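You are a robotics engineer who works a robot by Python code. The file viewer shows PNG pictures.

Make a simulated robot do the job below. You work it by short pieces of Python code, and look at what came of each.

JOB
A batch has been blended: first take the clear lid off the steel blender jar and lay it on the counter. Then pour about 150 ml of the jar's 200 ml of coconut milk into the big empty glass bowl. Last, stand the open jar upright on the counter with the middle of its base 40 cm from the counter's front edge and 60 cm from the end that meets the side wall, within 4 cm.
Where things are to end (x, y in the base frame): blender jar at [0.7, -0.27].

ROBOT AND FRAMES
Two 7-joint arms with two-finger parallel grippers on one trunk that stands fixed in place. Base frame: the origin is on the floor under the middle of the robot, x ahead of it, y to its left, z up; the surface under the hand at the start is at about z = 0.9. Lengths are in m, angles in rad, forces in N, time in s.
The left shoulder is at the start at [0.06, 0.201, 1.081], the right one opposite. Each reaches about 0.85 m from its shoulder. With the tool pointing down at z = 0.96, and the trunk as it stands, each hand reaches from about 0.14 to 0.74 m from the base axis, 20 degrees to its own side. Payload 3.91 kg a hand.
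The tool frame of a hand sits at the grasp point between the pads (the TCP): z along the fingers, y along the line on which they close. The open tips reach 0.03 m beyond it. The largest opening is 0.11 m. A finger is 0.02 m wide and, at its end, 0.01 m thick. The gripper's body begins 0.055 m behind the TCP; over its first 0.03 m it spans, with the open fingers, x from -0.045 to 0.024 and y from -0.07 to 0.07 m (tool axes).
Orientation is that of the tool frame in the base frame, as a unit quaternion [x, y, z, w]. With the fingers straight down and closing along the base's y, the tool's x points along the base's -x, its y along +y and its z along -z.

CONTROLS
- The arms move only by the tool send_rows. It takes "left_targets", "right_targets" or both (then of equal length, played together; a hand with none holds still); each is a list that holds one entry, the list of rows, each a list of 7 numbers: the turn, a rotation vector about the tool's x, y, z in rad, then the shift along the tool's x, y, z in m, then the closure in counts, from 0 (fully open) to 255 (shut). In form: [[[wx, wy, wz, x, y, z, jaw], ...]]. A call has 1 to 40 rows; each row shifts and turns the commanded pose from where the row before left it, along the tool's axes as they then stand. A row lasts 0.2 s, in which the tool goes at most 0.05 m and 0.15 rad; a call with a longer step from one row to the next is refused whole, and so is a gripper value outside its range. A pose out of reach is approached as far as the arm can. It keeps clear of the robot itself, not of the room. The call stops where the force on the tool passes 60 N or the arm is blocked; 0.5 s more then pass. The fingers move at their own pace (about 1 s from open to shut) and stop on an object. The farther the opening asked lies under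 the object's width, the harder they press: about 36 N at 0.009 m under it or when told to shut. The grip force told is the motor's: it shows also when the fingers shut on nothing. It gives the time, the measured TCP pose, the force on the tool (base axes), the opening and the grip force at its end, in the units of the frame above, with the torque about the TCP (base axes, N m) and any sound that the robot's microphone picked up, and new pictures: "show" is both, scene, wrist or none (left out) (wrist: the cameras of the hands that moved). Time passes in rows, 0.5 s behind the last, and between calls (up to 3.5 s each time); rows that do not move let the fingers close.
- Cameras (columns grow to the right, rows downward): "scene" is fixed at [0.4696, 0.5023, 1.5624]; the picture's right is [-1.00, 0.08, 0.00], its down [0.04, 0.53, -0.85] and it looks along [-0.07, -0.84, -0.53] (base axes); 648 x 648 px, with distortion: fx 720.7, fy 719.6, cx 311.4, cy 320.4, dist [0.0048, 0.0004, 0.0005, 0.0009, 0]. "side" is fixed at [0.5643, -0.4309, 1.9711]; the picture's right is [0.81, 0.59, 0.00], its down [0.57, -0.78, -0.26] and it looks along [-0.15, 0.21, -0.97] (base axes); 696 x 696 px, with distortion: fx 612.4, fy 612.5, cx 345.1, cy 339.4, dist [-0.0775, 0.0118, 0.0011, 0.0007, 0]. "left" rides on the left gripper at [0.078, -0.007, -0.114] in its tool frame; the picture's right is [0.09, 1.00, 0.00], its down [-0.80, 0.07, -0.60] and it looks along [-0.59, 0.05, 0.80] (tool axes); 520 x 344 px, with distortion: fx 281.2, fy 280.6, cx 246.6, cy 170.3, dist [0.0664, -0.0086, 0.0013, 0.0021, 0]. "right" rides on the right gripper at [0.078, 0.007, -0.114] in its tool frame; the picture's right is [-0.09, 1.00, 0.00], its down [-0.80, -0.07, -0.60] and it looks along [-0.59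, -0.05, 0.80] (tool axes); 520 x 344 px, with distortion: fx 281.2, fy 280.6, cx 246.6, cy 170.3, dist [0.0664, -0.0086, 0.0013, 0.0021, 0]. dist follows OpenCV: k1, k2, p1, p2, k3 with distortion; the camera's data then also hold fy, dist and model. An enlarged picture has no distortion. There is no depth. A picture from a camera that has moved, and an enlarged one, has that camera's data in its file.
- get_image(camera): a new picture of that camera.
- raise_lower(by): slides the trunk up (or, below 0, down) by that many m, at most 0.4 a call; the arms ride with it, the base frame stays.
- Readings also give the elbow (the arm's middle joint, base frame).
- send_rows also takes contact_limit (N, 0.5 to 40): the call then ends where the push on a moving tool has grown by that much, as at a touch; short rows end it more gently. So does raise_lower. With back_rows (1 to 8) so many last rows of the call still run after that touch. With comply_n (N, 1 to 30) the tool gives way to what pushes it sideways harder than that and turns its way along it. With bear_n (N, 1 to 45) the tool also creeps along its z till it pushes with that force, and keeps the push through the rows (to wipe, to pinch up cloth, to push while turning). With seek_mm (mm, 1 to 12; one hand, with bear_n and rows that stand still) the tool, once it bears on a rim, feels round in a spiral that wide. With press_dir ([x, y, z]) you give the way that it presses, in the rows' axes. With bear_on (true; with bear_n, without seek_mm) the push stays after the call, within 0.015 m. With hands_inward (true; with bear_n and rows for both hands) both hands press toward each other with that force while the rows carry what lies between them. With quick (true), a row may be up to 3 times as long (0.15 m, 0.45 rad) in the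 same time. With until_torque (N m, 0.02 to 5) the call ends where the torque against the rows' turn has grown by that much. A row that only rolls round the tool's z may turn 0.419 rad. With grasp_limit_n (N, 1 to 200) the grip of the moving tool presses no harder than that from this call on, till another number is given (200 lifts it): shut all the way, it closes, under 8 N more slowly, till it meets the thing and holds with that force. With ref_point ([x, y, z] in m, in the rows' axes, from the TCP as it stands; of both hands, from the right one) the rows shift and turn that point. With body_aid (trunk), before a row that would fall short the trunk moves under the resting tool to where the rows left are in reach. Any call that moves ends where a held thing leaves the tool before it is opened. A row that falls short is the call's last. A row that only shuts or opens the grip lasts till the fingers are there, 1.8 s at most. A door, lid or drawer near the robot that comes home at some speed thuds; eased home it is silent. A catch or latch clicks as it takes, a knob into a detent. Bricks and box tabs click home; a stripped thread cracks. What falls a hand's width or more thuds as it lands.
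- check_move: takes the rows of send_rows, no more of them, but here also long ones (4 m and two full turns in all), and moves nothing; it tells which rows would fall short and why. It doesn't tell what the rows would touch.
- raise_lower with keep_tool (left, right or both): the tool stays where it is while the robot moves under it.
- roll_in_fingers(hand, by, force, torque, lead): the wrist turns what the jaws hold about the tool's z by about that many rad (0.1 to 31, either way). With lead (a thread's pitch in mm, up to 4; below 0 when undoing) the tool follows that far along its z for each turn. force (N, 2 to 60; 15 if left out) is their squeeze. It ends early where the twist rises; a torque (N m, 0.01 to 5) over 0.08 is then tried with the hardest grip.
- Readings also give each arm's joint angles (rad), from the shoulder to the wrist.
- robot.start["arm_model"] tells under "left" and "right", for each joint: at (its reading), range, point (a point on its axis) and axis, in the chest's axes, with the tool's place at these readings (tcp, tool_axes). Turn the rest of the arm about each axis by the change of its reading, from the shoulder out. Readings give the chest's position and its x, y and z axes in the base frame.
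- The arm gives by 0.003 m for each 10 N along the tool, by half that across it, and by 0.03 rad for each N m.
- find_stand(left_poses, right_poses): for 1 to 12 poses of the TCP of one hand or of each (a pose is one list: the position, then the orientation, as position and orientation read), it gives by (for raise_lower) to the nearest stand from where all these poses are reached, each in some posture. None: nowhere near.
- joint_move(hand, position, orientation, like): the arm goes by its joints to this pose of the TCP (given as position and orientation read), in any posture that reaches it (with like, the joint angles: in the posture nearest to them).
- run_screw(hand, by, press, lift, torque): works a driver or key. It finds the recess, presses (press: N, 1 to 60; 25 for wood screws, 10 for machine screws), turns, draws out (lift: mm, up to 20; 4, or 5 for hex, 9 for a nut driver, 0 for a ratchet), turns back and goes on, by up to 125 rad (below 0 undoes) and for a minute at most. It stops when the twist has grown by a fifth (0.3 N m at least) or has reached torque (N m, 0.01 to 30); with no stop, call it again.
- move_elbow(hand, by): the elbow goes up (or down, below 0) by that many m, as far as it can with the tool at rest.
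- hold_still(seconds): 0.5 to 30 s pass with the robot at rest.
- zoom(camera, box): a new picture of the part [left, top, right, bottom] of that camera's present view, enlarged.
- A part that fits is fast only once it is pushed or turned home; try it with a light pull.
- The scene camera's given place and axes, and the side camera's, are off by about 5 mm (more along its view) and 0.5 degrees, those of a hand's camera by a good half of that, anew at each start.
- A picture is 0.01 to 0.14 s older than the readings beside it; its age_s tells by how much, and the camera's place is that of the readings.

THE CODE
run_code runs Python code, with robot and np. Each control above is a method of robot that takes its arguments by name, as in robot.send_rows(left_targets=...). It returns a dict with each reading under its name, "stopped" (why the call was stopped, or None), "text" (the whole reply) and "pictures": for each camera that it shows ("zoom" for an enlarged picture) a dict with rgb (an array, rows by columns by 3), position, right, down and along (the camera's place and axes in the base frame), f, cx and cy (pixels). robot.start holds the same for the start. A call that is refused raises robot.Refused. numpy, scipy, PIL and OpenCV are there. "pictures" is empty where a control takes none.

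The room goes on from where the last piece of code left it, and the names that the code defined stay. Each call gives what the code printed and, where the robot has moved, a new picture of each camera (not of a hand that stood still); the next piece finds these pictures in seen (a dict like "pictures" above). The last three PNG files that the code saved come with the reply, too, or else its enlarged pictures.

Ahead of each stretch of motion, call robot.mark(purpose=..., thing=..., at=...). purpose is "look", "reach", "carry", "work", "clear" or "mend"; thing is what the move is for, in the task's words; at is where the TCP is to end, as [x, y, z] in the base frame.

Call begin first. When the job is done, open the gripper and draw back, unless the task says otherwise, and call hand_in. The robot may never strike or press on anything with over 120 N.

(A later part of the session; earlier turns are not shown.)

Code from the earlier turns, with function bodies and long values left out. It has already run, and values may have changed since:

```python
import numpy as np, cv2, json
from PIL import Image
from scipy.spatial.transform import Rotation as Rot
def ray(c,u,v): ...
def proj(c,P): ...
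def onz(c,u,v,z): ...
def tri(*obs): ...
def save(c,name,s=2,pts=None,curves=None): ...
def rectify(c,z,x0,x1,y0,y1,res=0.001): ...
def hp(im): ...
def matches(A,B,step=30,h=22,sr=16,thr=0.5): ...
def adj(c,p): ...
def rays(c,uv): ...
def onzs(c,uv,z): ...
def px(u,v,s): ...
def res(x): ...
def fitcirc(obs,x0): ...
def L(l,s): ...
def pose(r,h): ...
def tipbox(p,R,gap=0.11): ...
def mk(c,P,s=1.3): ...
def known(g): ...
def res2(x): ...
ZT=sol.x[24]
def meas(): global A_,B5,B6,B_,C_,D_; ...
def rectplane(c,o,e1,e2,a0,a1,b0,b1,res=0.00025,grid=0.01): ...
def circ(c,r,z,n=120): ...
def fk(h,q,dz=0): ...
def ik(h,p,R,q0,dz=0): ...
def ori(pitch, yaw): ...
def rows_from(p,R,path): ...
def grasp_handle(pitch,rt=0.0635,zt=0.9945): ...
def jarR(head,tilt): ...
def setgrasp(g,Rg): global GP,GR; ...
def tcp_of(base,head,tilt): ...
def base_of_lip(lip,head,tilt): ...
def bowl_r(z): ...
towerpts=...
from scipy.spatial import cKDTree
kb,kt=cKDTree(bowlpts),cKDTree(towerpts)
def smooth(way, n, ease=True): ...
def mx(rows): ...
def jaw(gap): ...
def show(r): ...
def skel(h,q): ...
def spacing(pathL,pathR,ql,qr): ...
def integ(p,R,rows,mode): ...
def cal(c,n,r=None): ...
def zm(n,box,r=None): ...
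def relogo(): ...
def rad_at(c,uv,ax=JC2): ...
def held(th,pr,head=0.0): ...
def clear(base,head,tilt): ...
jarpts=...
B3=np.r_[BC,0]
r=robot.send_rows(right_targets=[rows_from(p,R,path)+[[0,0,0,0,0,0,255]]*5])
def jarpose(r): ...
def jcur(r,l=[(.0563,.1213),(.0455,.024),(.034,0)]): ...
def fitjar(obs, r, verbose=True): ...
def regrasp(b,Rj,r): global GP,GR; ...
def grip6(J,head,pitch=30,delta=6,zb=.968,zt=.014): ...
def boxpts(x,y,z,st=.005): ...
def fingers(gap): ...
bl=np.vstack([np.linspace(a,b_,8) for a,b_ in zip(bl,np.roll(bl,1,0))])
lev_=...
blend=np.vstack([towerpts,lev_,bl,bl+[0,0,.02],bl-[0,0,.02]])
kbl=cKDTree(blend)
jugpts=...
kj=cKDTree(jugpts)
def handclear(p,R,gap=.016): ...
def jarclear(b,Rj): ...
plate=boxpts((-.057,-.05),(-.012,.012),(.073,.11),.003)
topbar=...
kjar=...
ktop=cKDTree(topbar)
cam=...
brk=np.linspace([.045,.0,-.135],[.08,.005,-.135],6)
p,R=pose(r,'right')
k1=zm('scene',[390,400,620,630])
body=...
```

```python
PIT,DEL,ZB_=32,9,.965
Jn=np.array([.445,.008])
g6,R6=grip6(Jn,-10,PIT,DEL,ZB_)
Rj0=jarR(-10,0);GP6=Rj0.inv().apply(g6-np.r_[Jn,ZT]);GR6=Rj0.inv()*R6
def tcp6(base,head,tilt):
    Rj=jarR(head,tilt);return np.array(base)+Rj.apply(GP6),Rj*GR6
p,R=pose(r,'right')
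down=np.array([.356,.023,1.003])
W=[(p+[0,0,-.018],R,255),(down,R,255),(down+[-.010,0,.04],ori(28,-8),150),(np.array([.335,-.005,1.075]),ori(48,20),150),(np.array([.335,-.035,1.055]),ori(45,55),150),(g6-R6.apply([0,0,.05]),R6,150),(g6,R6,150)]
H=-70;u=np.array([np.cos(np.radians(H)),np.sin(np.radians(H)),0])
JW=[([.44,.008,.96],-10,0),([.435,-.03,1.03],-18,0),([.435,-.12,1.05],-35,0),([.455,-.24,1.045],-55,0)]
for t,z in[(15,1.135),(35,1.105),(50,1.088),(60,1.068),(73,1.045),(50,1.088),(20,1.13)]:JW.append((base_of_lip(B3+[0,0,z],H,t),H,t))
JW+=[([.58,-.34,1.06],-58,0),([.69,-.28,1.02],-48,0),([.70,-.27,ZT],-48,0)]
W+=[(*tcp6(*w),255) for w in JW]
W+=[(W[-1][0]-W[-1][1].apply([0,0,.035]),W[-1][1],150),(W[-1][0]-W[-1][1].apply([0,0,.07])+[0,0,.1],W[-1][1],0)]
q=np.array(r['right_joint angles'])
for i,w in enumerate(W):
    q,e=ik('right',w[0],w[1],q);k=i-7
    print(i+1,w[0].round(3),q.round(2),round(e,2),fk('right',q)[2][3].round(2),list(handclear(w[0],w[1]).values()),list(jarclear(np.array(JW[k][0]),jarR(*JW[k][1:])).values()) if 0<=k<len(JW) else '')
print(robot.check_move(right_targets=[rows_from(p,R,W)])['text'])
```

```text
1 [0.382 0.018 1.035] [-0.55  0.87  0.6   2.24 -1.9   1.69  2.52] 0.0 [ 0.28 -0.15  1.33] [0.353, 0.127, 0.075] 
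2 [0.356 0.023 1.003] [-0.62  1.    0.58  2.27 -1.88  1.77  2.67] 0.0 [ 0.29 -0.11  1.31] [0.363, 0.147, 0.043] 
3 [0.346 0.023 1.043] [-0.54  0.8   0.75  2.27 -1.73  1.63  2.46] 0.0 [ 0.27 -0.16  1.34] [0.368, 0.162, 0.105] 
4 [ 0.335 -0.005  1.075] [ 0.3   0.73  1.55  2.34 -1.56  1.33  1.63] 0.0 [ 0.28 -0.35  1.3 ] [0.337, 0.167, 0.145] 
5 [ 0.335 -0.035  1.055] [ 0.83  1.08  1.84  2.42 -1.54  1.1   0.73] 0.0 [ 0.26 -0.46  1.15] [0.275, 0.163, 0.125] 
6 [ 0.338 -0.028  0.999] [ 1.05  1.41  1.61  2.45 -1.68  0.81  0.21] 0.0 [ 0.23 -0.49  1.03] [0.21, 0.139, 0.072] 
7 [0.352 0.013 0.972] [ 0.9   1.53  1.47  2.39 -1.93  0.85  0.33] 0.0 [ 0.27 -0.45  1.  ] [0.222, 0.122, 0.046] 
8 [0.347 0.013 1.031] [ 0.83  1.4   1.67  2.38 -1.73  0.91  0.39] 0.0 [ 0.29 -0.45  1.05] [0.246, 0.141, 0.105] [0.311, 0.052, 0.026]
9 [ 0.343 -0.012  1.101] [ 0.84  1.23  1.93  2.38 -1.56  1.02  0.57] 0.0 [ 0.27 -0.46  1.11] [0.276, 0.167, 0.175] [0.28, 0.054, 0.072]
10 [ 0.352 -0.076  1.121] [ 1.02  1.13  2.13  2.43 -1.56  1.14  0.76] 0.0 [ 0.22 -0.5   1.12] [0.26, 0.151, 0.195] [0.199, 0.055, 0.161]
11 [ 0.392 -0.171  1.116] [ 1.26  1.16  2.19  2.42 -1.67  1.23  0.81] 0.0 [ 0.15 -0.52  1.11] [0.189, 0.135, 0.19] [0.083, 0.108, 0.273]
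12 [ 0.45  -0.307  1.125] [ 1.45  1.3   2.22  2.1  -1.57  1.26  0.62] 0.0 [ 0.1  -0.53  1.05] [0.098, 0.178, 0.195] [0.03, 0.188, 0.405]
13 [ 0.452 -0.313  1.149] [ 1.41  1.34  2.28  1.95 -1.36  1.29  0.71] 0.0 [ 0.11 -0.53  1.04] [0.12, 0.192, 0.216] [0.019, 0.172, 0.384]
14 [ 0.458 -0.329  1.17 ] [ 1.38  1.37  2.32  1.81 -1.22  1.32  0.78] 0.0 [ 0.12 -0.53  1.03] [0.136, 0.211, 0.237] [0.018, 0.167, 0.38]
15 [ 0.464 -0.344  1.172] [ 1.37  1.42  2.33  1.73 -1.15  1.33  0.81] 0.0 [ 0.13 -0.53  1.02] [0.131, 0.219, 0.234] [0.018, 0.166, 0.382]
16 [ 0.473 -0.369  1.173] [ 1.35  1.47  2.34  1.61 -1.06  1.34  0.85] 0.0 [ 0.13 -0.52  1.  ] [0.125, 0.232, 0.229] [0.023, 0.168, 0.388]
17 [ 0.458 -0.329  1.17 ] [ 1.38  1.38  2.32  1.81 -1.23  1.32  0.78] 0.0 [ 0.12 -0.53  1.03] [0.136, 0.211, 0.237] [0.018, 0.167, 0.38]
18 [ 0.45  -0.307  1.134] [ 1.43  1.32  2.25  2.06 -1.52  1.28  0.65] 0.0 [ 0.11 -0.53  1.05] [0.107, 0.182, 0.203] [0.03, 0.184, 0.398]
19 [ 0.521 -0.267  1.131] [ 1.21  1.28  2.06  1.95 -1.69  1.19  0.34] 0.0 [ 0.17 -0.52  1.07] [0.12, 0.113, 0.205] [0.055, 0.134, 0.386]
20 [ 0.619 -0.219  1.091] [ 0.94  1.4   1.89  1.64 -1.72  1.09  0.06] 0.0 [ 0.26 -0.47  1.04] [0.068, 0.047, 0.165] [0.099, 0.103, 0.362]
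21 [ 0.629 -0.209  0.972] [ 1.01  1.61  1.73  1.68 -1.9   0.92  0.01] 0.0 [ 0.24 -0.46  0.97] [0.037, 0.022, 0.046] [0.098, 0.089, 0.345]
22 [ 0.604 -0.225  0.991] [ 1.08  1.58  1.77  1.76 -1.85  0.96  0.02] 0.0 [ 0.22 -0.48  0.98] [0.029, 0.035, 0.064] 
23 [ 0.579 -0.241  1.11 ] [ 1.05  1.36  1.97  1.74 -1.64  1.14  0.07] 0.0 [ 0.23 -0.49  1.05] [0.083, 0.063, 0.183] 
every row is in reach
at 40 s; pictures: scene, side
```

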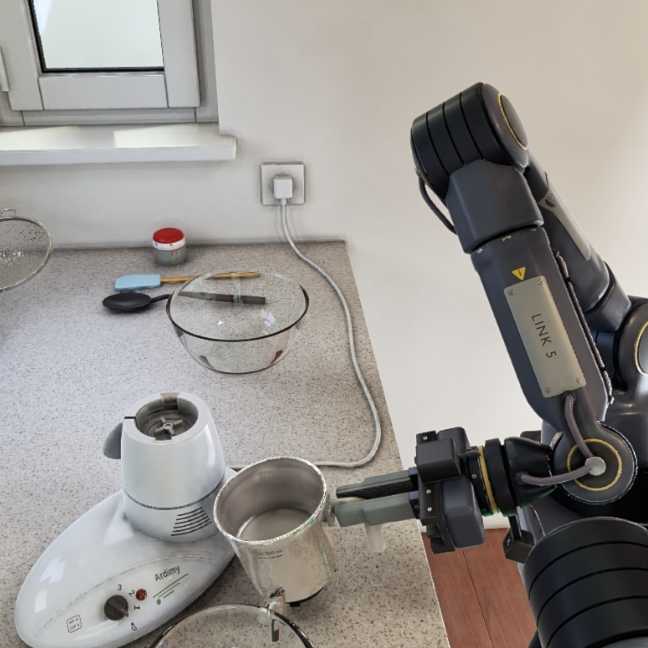

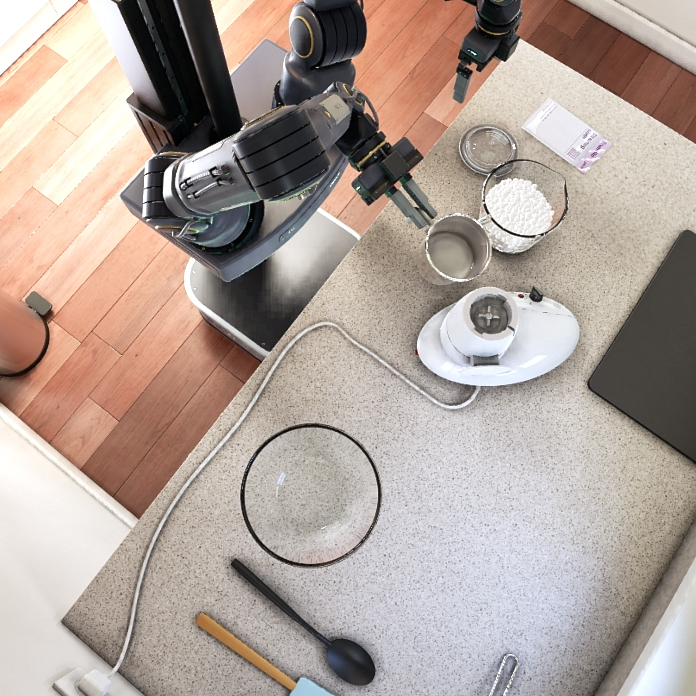

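```python
p,R=pose(r,'right')
path=[(p-[0,0,d],R,255) for d in(.004,.009,.014,.018,.021,.024,.027,.03)]
robot.mark(purpose='mend',thing='blender jar (set it down, it turns in the grip)',at=[0.356,0.023,1.004])
r=robot.send_rows(right_targets=[rows_from(p,R,path)],contact_limit=2.5);show(r)
e3=zm('scene',[180,420,400,640]);save(e3,'a.png',1.5,curves=jcur(r))
```

```text
time: 41.9
left_position: [0.3194, 0.3087, 1.0699]
left_orientation: [0.017, 1.0, -0.001, -0.002]
left_force: [-0.5, -0.1, 0.0]
left_ft_torque: [-0.01, 0.0, 0.02]
left_finger_gap: 0.1098
left_finger_force: 0.0
left_joint angles: [-0.314, -0.094, -0.408, 2.044, -0.419, 1.183, 0.031]
left_elbow: [0.0312, 0.3247, 1.3969]
right_position: [0.3813, 0.0193, 1.0329]
right_orientation: [0.066, 0.816, -0.047, 0.572]
right_force: [-1.7, -1.2, -5.7]
right_ft_torque: [0.02, 0.31, 0.0]
right_finger_gap: 0.0139
right_finger_force: 35.9
right_joint angles: [-0.56, 0.881, 0.597, 2.241, -1.904, 1.689, 2.532]
right_elbow: [0.2813, -0.1445, 1.3285]
right joints allow a turn about the tool's z of: [0.524, -5.585]
trunk travel left (down, up): [-0.525, 0.065]
chest position: [0.0013, 0.0008, 1.0805]
chest axes: [[1.0, 0.0, -0.0014], [0.0, 1.0, -0.0009], [0.0014, 0.0009, 1.0]]
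stopped in row 7 (right hand): the force on the tool changed by as much as was asked; the commanded pose now lies on the row's line, as far along as the tool got
at 42 s; pictures: scene, right, side, a.png
```

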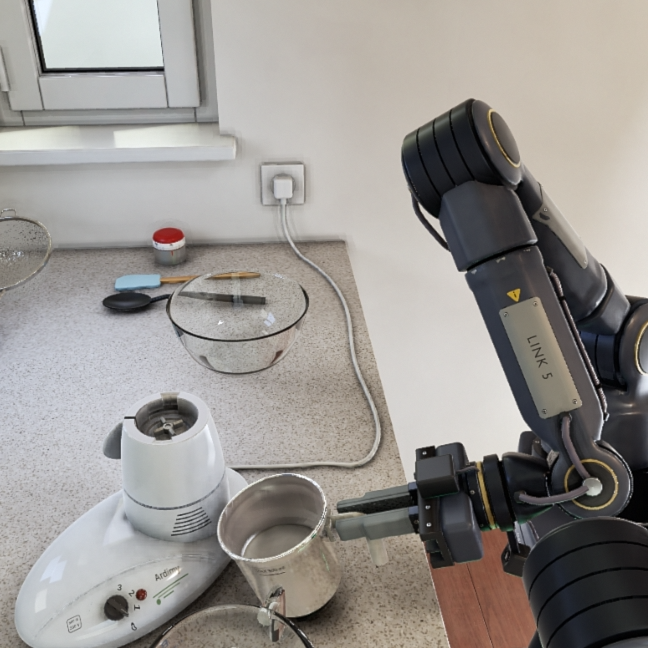

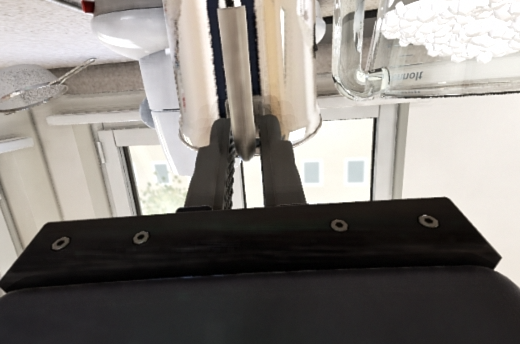

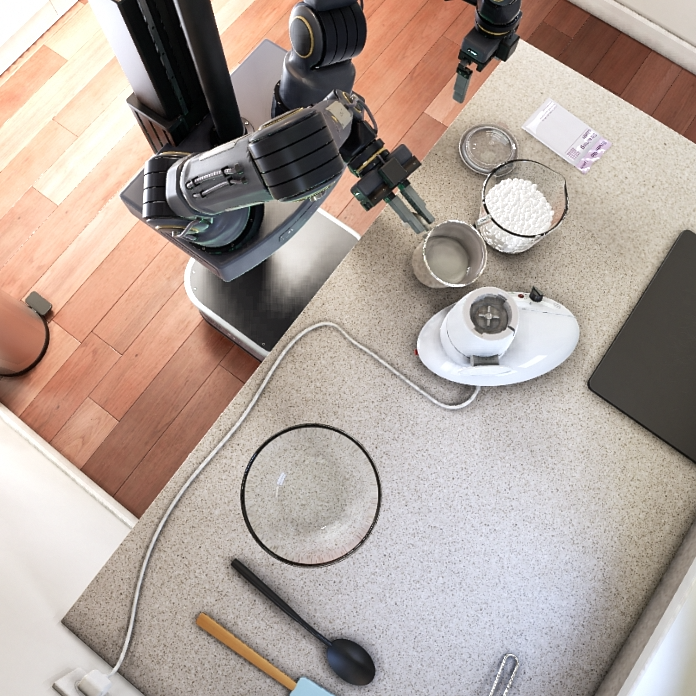

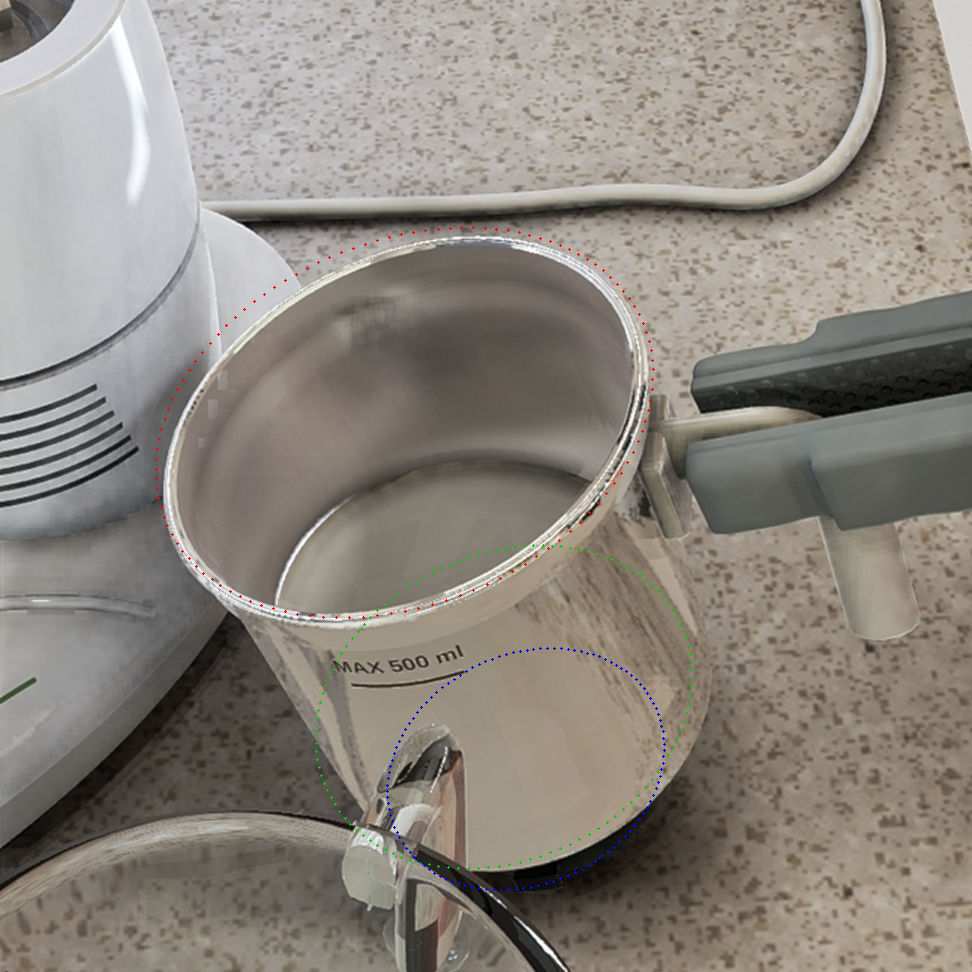

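```python
obs=[(e3,L([(163,490),(470,236),(648,365),(340,628),(230,350),(600,268),(200,585),(560,540)],1.5),.0563,.1213),
     (e3,L([(490,870),(600,843),(690,755)],1.5),.0455,.024)]
b,Rj=fitjar(obs,r);regrasp(b,Rj,r)
hd,tl,_=Rj.as_euler('ZYX',degrees=True);edge=b+Rj.apply([.031,0,0]);print(hd,tl,edge)
p,R=pose(r,'right')
uh=np.array([np.cos(np.radians(hd)),np.sin(np.radians(hd)),0])
def piv(t): 
    return jarR(hd,t).apply([-.084-.031,0,.098])
n=10;ts=tl*(1-(1-np.cos(np.pi*np.arange(1,n+1)/n))/2)
path=[(p+piv(t)-piv(tl),R,255) for t in ts];print(path[-1][0])
zend=1.0038;dzz=zend-path[-1][0][2]
path=[(q+[0,0,dzz*(1-t/tl)],R,255) for (q,_,_),t in zip(path,ts)];print(dzz,path[-1][0])
r=robot.send_rows(right_targets=[rows_from(p,R,path)],grasp_limit_n=12,contact_limit=15);show(r)
e3=zm('scene',[190,430,410,648]);save(e3,'a.png',1.5,curves=[circ((edge-uh*.031)[:2],rr,ZT+z) for rr,z in[(.0563,.1213),(.0455,.024)]])
```

```text
shift [-0.0001 -0.0019  0.0007] roll,pitch slip [-0.5  4. ] tilt 16.5 rms 0.29
-9.888876702014908 16.441639509621258 [0.46886177 0.00218981 0.90198118]
[0.34934168 0.02487123 1.00435793]
-0.0005579295681690244 [0.34934168 0.02487123 1.0038    ]
time: 44.5
left_position: [0.3191, 0.3088, 1.0699]
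left_orientation: [0.017, 1.0, -0.001, -0.001]
left_force: [0.4, 0.2, -0.3]
left_ft_torque: [0.02, 0.03, 0.0]
left_finger_gap: 0.1098
left_finger_force: 0.0
left_joint angles: [-0.312, -0.091, -0.412, 2.046, -0.419, 1.178, 0.03]
left_elbow: [0.0328, 0.3245, 1.3942]
right_position: [0.3488, 0.0249, 1.0063]
right_orientation: [0.068, 0.817, -0.05, 0.571]
right_force: [0.1, 0.1, 5.4]
right_ft_torque: [0.0, -0.12, -0.07]
right_finger_gap: 0.014
right_finger_force: 11.0
right_joint angles: [-0.656, 0.993, 0.572, 2.267, -1.854, 1.765, 2.681]
right_elbow: [0.2843, -0.0997, 1.315]
right joints allow a turn about the tool's z of: [0.349, -5.76]
trunk travel left (down, up): [-0.525, 0.065]
chest position: [0.0005, 0.0015, 1.0829]
chest axes: [[1.0, 0.0, -0.0009], [0.0, 1.0, -0.001], [0.0009, 0.001, 1.0]]
at 45 s; pictures: scene, right, side, a.png
```

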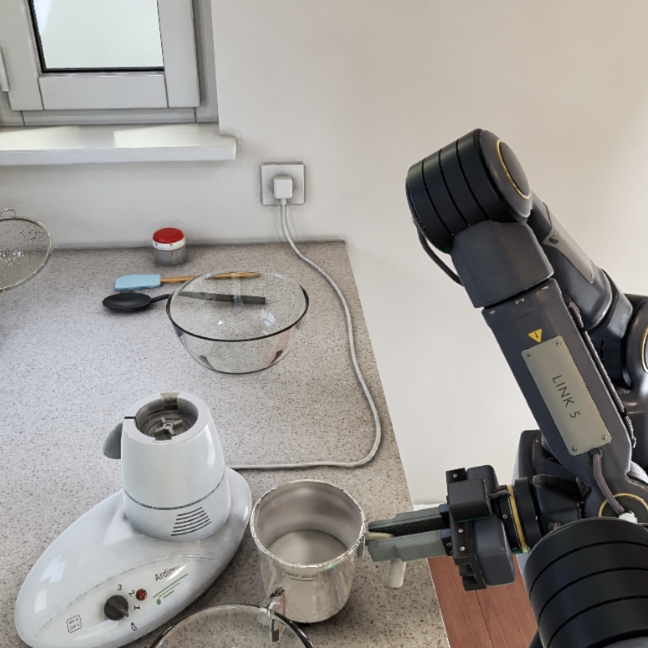

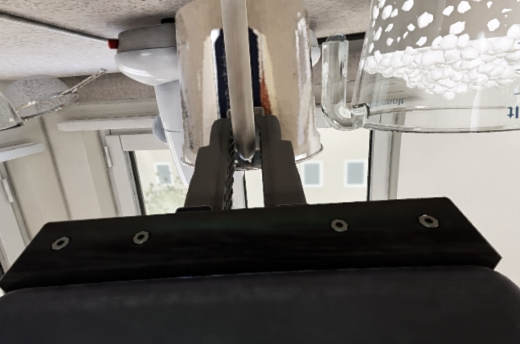

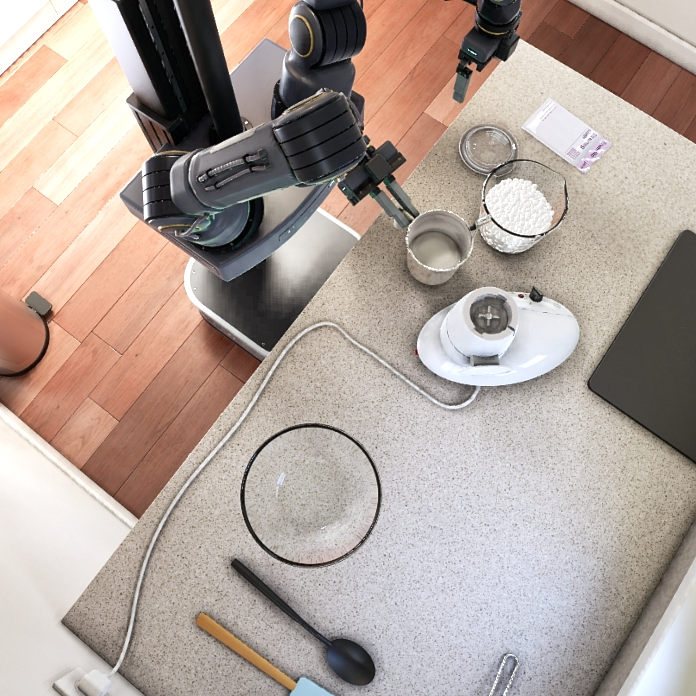

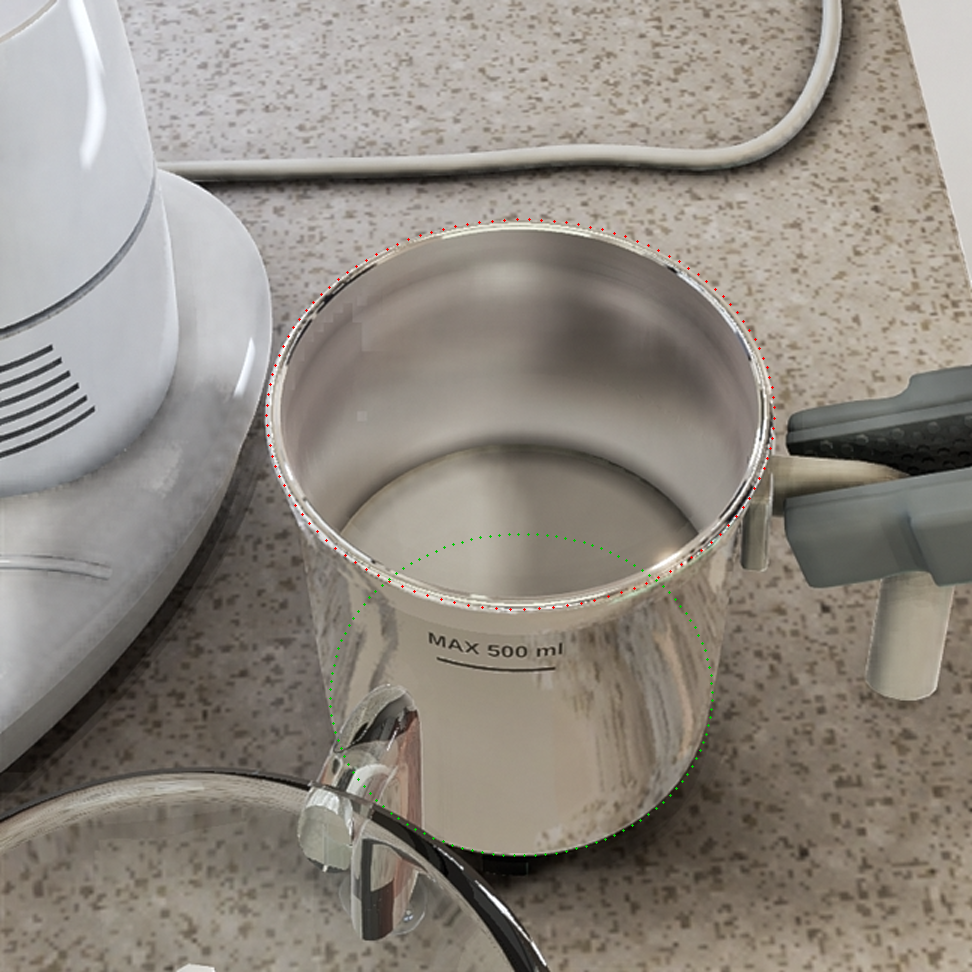

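```python
Jn=(edge-uh*.031)[:2];print(Jn);HD=-9.9
g6,R6=grip6(Jn,HD,PIT,DEL,ZB_)
vbar=np.vstack([circ([-.091,0],.008,z,16) for z in np.arange(.035,.095,.004)]+[circ([-.086,0],.008,z,16) for z in(.097,.102,.106)])
kall=cKDTree(np.vstack([kjar.data,topbar,vbar]))
def hand_vs_jar(p,R,gap,b,Rj):
    return round(float(kall.query(Rj.inv().apply(p+R.apply(np.vstack([body,fingers(gap)]))-b))[0].min()),3)
p,R=pose(r,'right')
pre=g6-R6.apply([0,0,.042])
j=jaw(.031)
way=[(p,R,j),(p+[-.010,.001,.030],ori(27,-9),j),(np.array([.332,.005,1.078]),ori(47,15),j),(np.array([.33,-.028,1.06]),ori(47,52),j),(pre+[-.002,-.01,.015],ori(35,69),j),(pre,R6,j)]
path=[(p,R,j)]+smooth(way,24)
rows=rows_from(p,R,path);print(mx(rows))
print([hand_vs_jar(a,b_,.031,np.r_[Jn,ZT],jarR(HD,0)) for a,b_,_ in path])
print([hand_vs_jar(g6-R6.apply([0,0,s]),R6,.031,np.r_[Jn,ZT],jarR(HD,0)) for s in(.04,.03,.02,.01,0)])
print(robot.check_move(right_targets=[rows+rows_from(pre,R6,[(g6,R6,j)])])['text'])
```

```text
[0.43832235 0.00751369]
(np.float64(0.014), np.float64(0.119))
[0.003, 0.004, 0.005, 0.006, 0.009, 0.014, 0.022, 0.03, 0.036, 0.04, 0.042, 0.042, 0.041, 0.039, 0.037, 0.035, 0.031, 0.027, 0.021, 0.02, 0.022, 0.022, 0.017, 0.015, 0.014]
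[0.013, 0.009, 0.008, 0.005, 0.003]
every row is in reach
at 45 s; pictures: scene, side
```

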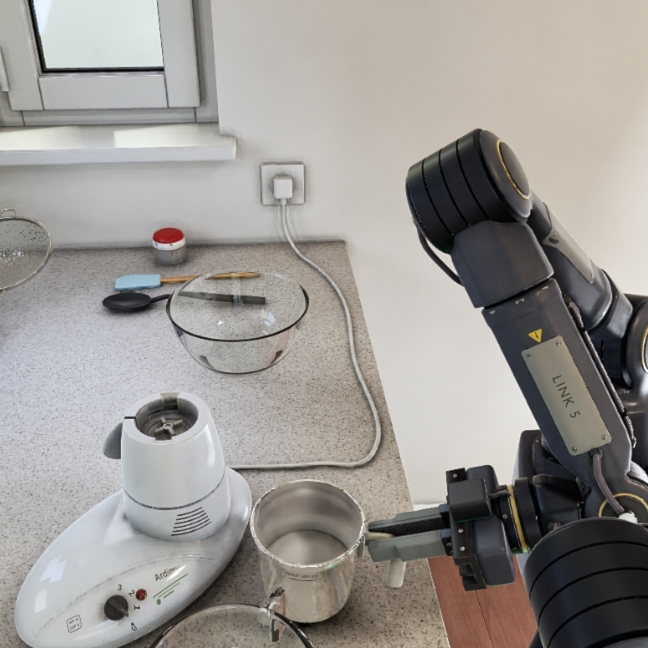

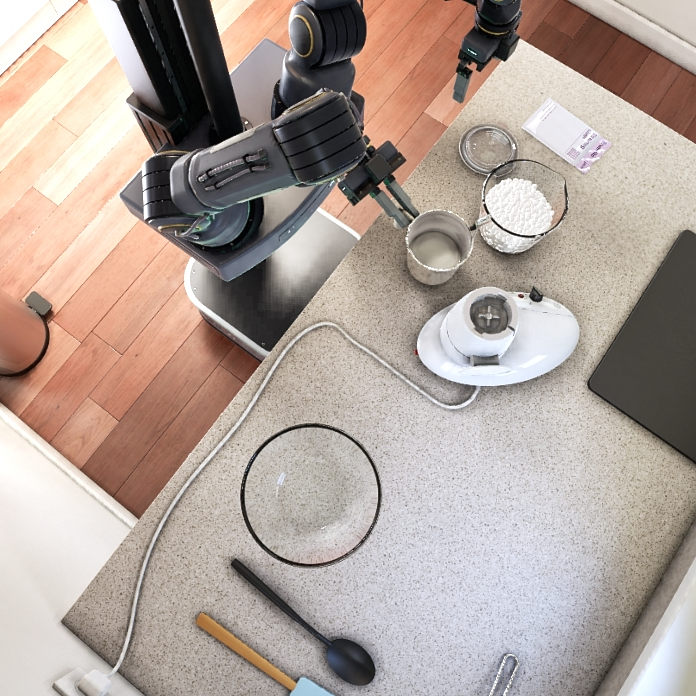

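```python
p0=p+[0,0,-.002]
way=[(p0,R,j),(p+[-.008,.001,.006],ori(21,-9.9),j),(p+[-.013,.001,.032],ori(28,-8),j),(np.array([.332,.005,1.078]),ori(47,15),j),(np.array([.33,-.028,1.06]),ori(47,52),j),(pre+[-.002,-.01,.015],ori(35,69),j),(pre,R6,j)]
path=[(p0,R,j)]+smooth(way,24)
rows=rows_from(p0,R,path)
robot.mark(purpose='mend',thing='blender jar (new grip on its handle)',at=pre.round(3).tolist())
r=robot.send_rows(right_targets=[rows],grasp_limit_n=200);show(r);print(pre)
def hcur(b,Rj):
    h=np.array([[-a,0,z-.901] for a,z in list(zip(np.linspace(.056,.08,8),[1.002]*8))+[(.086,1.0),(.09,.996)]+list(zip(np.linspace(.092,.09,25),np.linspace(.99,.937,25)))])
    return [b+Rj.apply(h),b+Rj.apply(circ([0,0],.0563,.1213)),b+Rj.apply(circ([0,0],.0455,.024))]
e=zm('right',[120,0,380,200],r);save(e,'a.png',2.3,curves=hcur(np.r_[Jn,ZT],jarR(HD,0)))
e3=zm('scene',[230,430,448,648]);save(e3,'b.png',1.5,curves=hcur(np.r_[Jn,ZT],jarR(HD,0)))
```

```text
time: 51.5
left_position: [0.318, 0.307, 1.0694]
left_orientation: [0.017, 1.0, -0.001, -0.002]
left_force: [-0.1, 0.2, -0.4]
left_ft_torque: [0.04, -0.01, -0.03]
left_finger_gap: 0.1098
left_finger_force: 0.1
left_joint angles: [-0.312, -0.091, -0.412, 2.047, -0.419, 1.176, 0.031]
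left_elbow: [0.0289, 0.3253, 1.3981]
right_position: [0.335, -0.0215, 0.9951]
right_orientation: [-0.511, 0.71, 0.282, 0.394]
right_force: [0.3, 0.6, 0.2]
right_ft_torque: [-0.03, -0.02, -0.03]
right_finger_gap: 0.0308
right_finger_force: 0.1
right_joint angles: [0.674, 0.56, 0.88, 2.459, -1.279, -0.18, 0.049]
right_elbow: [0.2024, -0.4037, 1.311]
right joints allow a turn about the tool's z of: [5.76, -3.142]
trunk travel left (down, up): [-0.526, 0.064]
chest position: [0.0014, 0.0012, 1.0821]
chest axes: [[1.0, 0.0, -0.0011], [0.0, 1.0, -0.0001], [0.0011, 0.0001, 1.0]]
[ 0.33329434 -0.02177102  0.99467548]
at 52 s; pictures: scene, right, side, a.png, b.png
```

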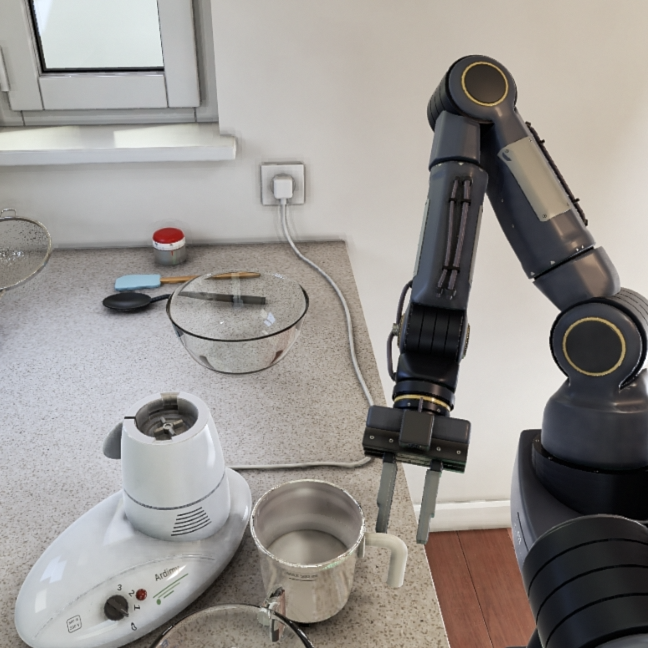

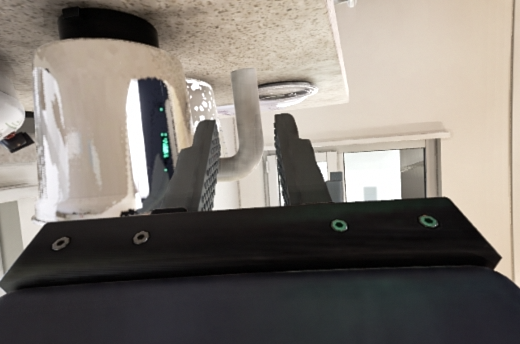

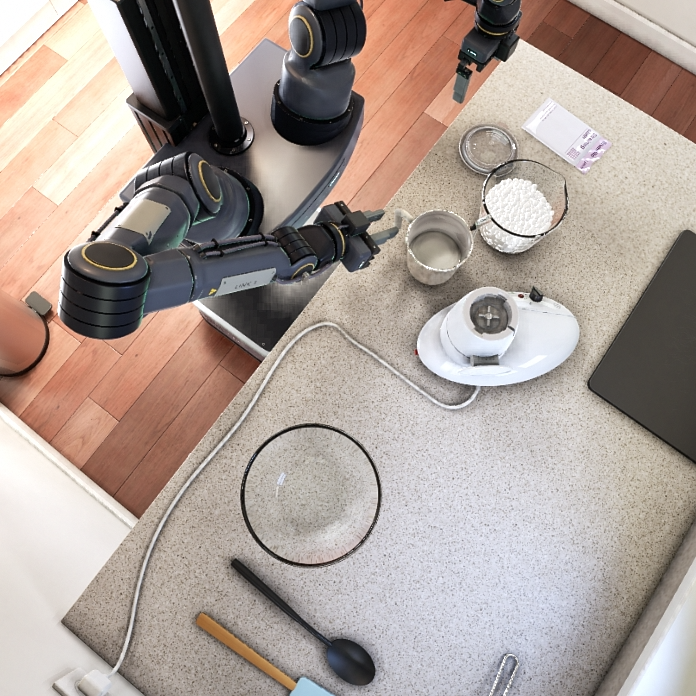

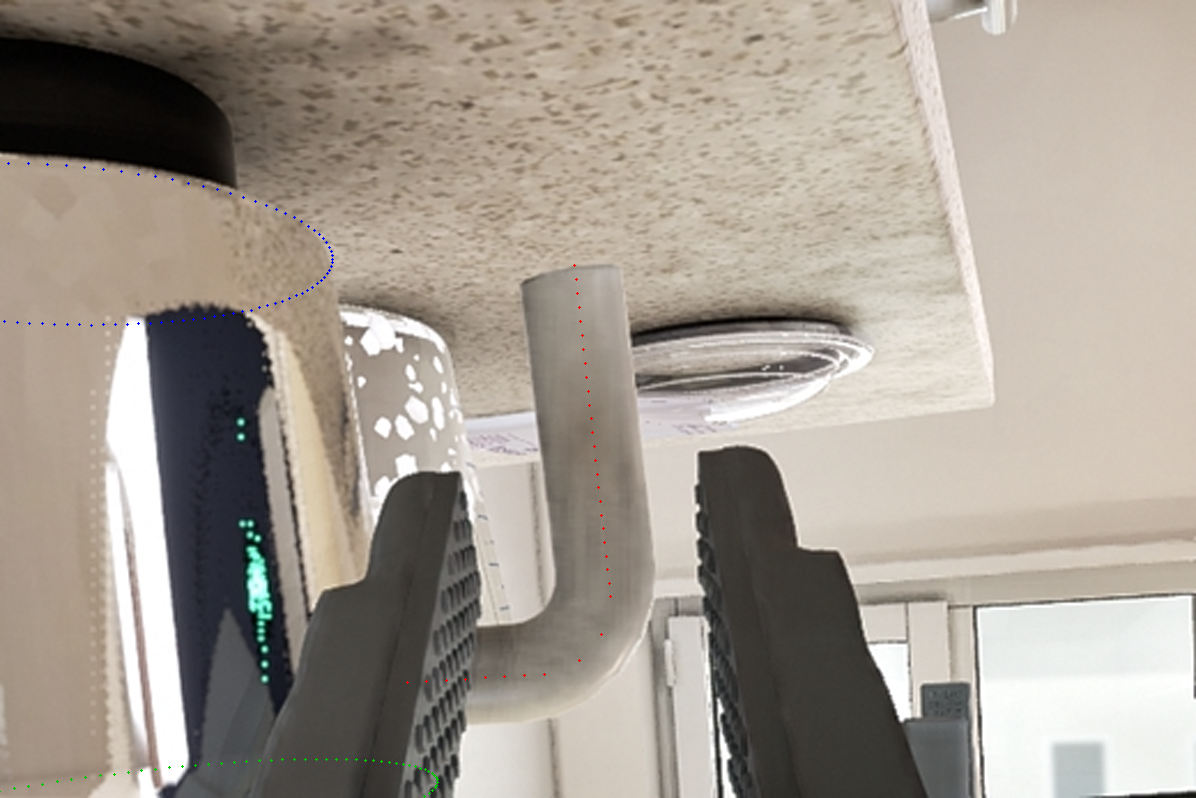

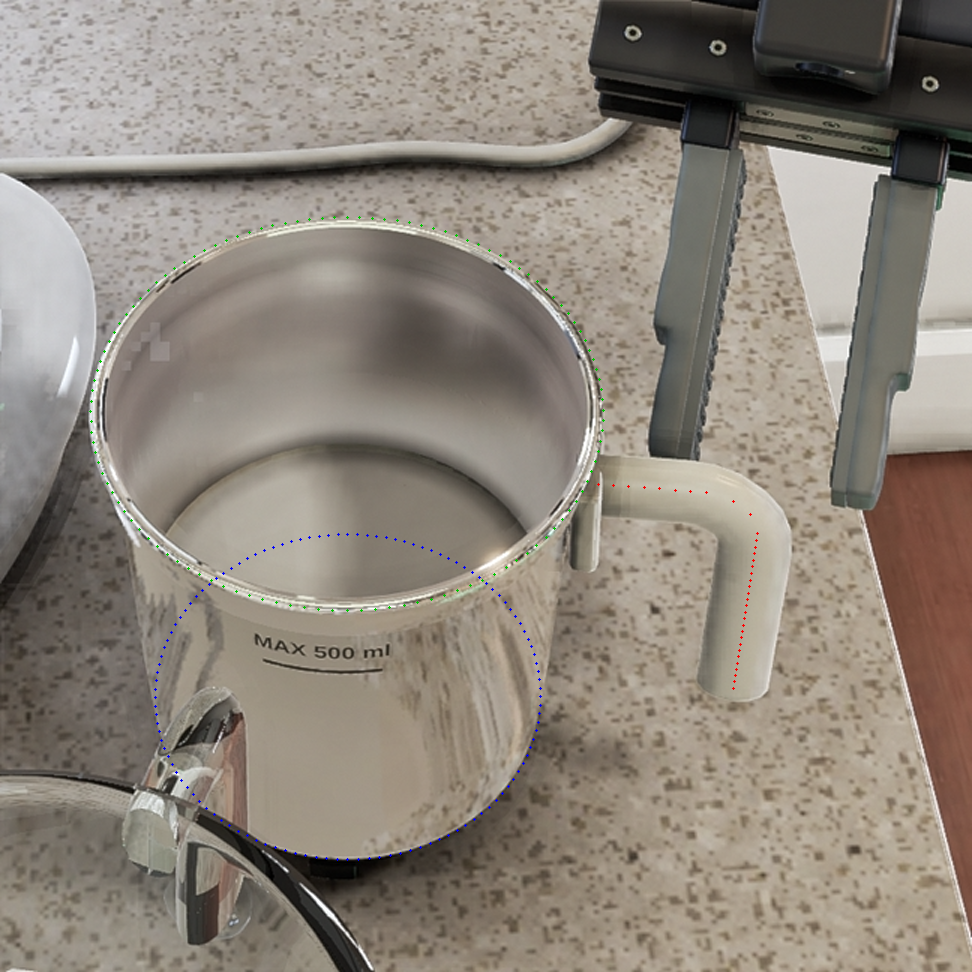

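```python
bar=np.r_[Jn,0]+jarR(HD,0).apply([-.091,0,0])+[0,0,ZB_]
R6b=jarR(HD,-2.0)*jarR(HD,0).inv()*R6;g6b=bar-R6b.apply([0,0,.013])
p,R=pose(r,'right')
path=smooth([(p,R,j),(g6b,R6b,jaw(.026))],7)
print([hand_vs_jar(a,b_,.11*(1-c/255),np.r_[Jn,ZT],jarR(HD,0)) for a,b_,c in path])
robot.mark(purpose='reach',thing='blender jar (handle)',at=g6b.round(3).tolist())
r=robot.send_rows(right_targets=[rows_from(p,R,path)+[[0,0,0,0,0,0,255]]]);show(r);print(g6b)
e=zm('right',[0,0,380,220],r);save(e,'a.png',2.3,curves=hcur(np.r_[Jn,ZT],jarR(HD,0)))
e3=zm('scene',[230,430,448,648]);save(e3,'b.png',1.5,curves=hcur(np.r_[Jn,ZT],jarR(HD,0)))
```

```text
[0.012, 0.009, 0.006, 0.005, 0.005, 0.005, 0.005]
time: 54.0
left_position: [0.3179, 0.3072, 1.0694]
left_orientation: [0.017, 1.0, -0.001, -0.002]
left_force: [0.4, 0.6, 0.0]
left_ft_torque: [0.01, 0.02, -0.02]
left_finger_gap: 0.1098
left_finger_force: 0.1
left_joint angles: [-0.312, -0.091, -0.412, 2.047, -0.421, 1.176, 0.031]
left_elbow: [0.0289, 0.3253, 1.3981]
right_position: [0.3438, 0.0119, 0.9722]
right_orientation: [-0.513, 0.705, 0.272, 0.407]
right_force: [0.9, 0.0, -0.3]
right_ft_torque: [-0.09, -0.21, 0.02]
right_finger_gap: 0.0133
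right_finger_force: 36.0
right_joint angles: [0.246, 0.62, 0.499, 2.428, -0.852, -0.384, -0.337]
right_elbow: [0.2531, -0.342, 1.3239]
right joints allow a turn about the tool's z of: [5.934, -3.142]
trunk travel left (down, up): [-0.526, 0.064]
chest position: [0.0016, 0.0014, 1.0821]
chest axes: [[1.0, 0.0, -0.0013], [0.0, 1.0, -0.0003], [0.0013, 0.0003, 1.0]]
[0.34487052 0.01277015 0.97182457]
at 54 s; pictures: scene, right, side, a.png, b.png
```

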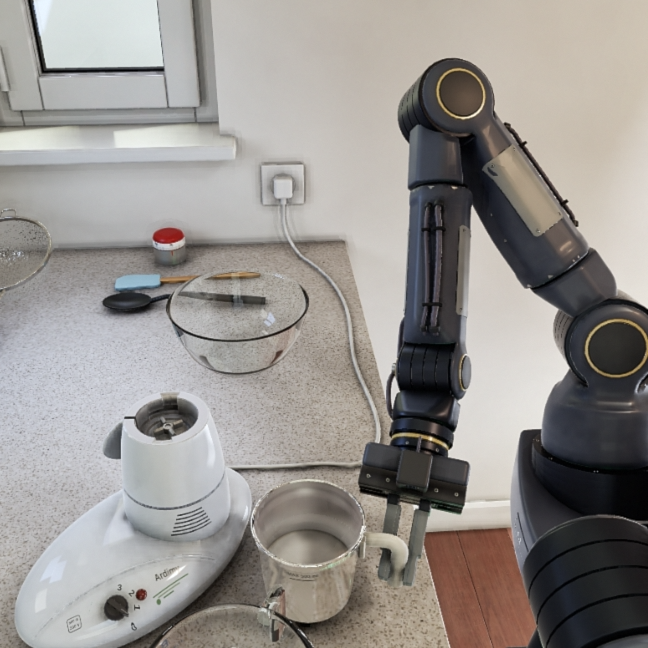

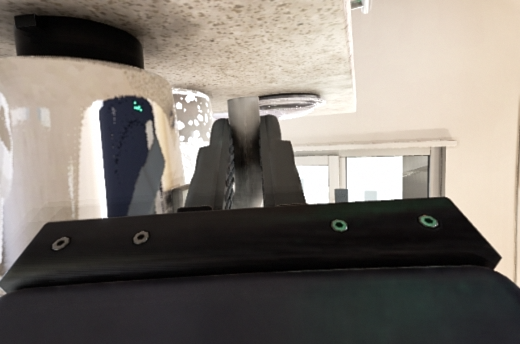

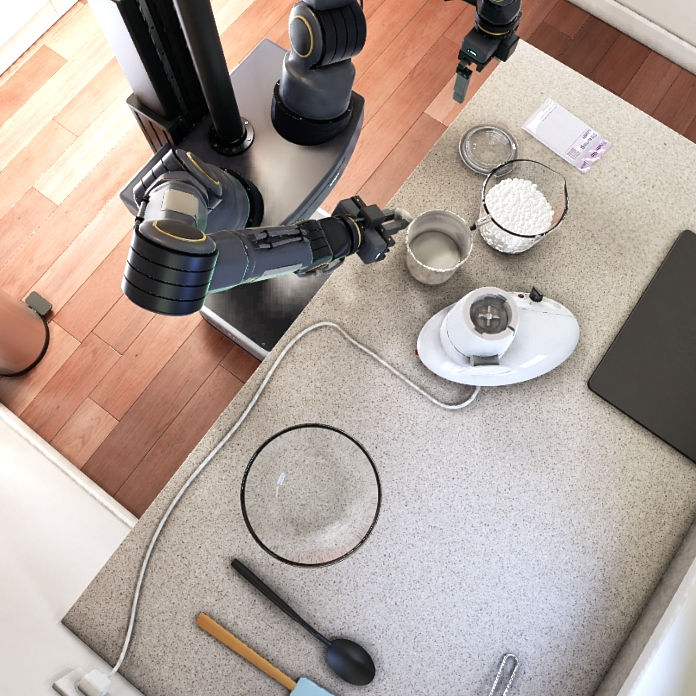

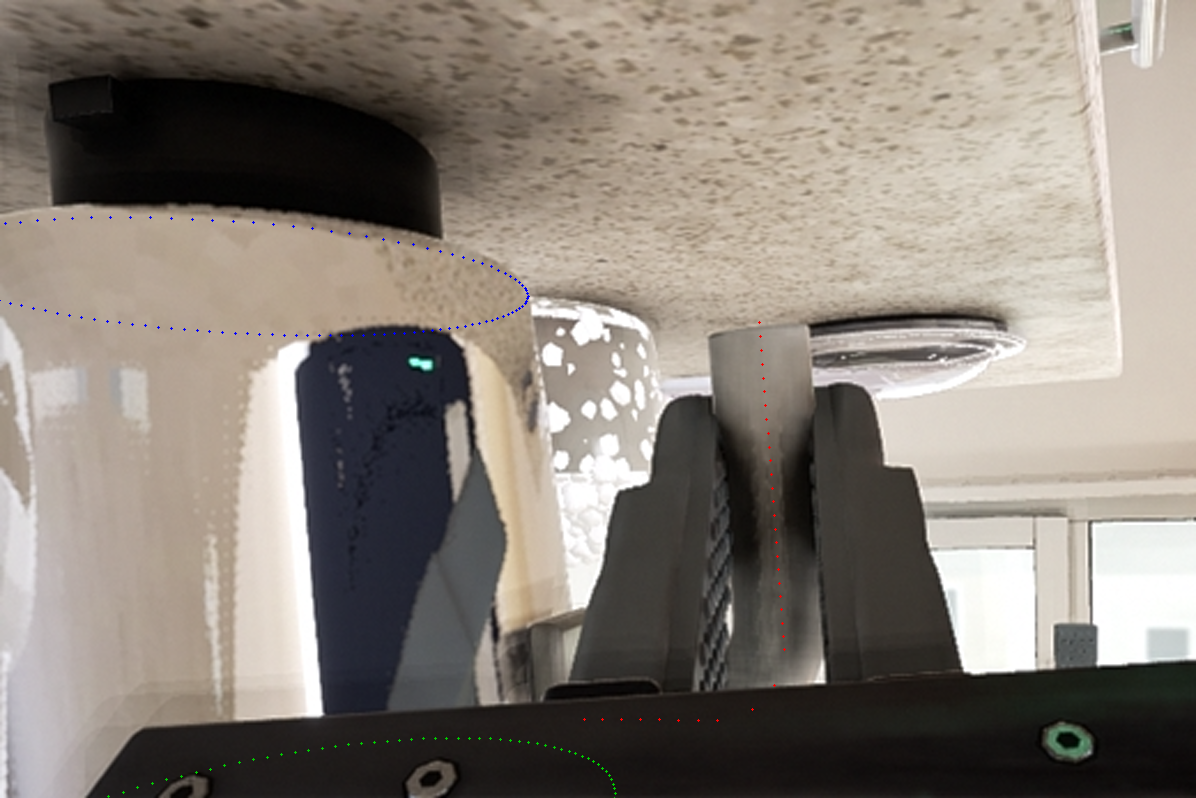

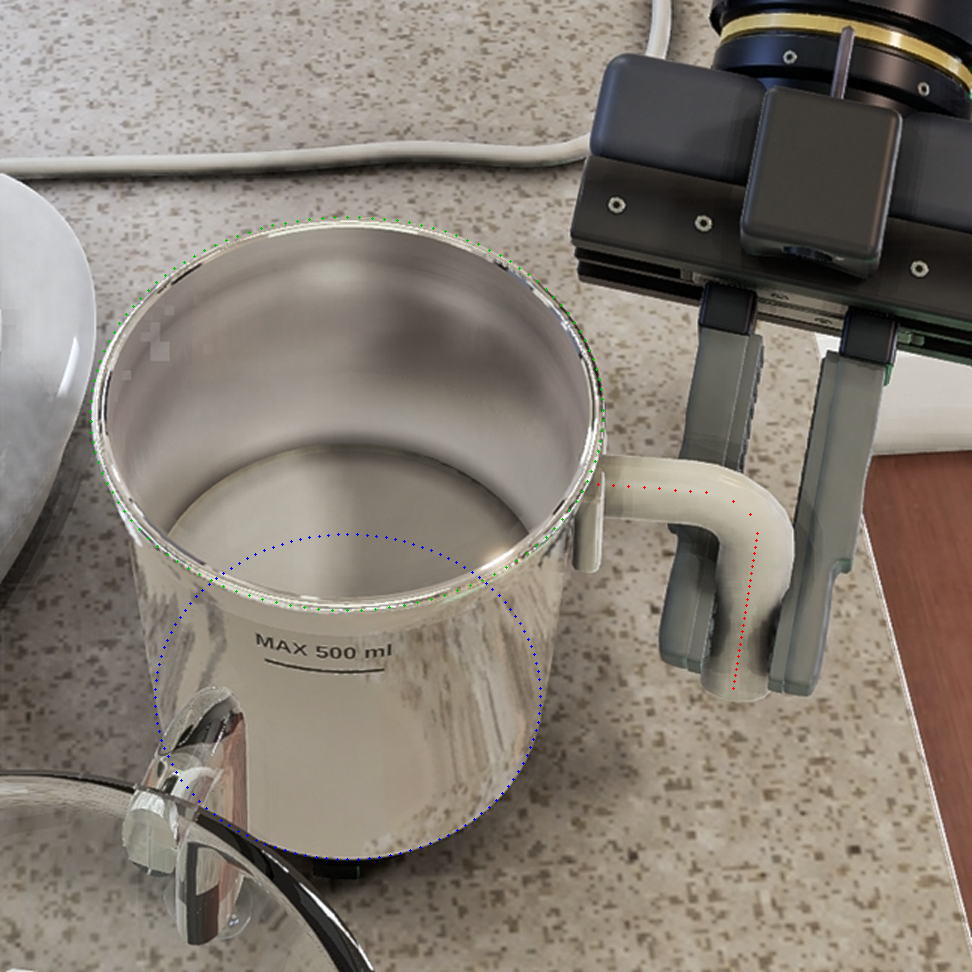

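```python
regrasp(np.r_[Jn+[-.0003,0],ZT],jarR(HD,0),r)
p,R=pose(r,'right')
up=p+[-.002,0,.04]
path=smooth([(p,R,255),(up,R,255)],7)
robot.mark(purpose='carry',thing='blender jar (to the bowl)',at=up.round(3).tolist())
r=robot.send_rows(right_targets=[rows_from(p,R,path)]);show(r)
ea=zm('right',[0,0,300,200],r);e3=zm('scene',[220,410,448,638]);save(e3,'b.png',1.5,curves=jcur(r))
h=robot.hold_still(seconds=1.5);print(h['right_mean force'],h['right_ft_torque'],h['right_finger_gap'],h['right_position'])
eb=zm('right',[0,0,300,200],r);e4=zm('scene',[220,410,448,638])
Image.fromarray(np.vstack([np.hstack([ea['rgb'],eb['rgb']]),np.hstack([np.abs(ea['rgb'].astype(int)-eb['rgb']).astype(np.uint8)*2]*2)])).save('a.png')
save(e4,'c.png',1.5,curves=jcur(r))
```

```text
time: 55.8
left_position: [0.318, 0.3071, 1.0694]
left_orientation: [0.017, 1.0, -0.001, -0.002]
left_force: [-0.2, -1.3, -0.3]
left_ft_torque: [0.0, 0.0, 0.03]
left_finger_gap: 0.1098
left_finger_force: 0.1
left_joint angles: [-0.312, -0.091, -0.412, 2.047, -0.419, 1.176, 0.031]
left_elbow: [0.0289, 0.3253, 1.3981]
right_position: [0.342, 0.0115, 1.0105]
right_orientation: [-0.512, 0.707, 0.275, 0.404]
right_force: [-0.6, 0.4, -5.5]
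right_ft_torque: [0.03, 0.52, -0.03]
right_finger_gap: 0.0133
right_finger_force: 36.4
right_joint angles: [0.382, 0.506, 0.728, 2.426, -0.963, -0.246, -0.117]
right_elbow: [0.2137, -0.3586, 1.3406]
right joints allow a turn about the tool's z of: [5.76, -3.316]
trunk travel left (down, up): [-0.526, 0.064]
chest position: [0.0017, 0.0013, 1.0821]
chest axes: [[1.0, 0.0, -0.0014], [0.0, 1.0, -0.0002], [0.0014, 0.0002, 1.0]]
[0.16, 0.08, -5.73] [-0.01, 0.5, -0.02] 0.0133 [0.3419, 0.0118, 1.0105]
at 57 s; pictures: scene, right, side, b.png, a.png, c.png
```

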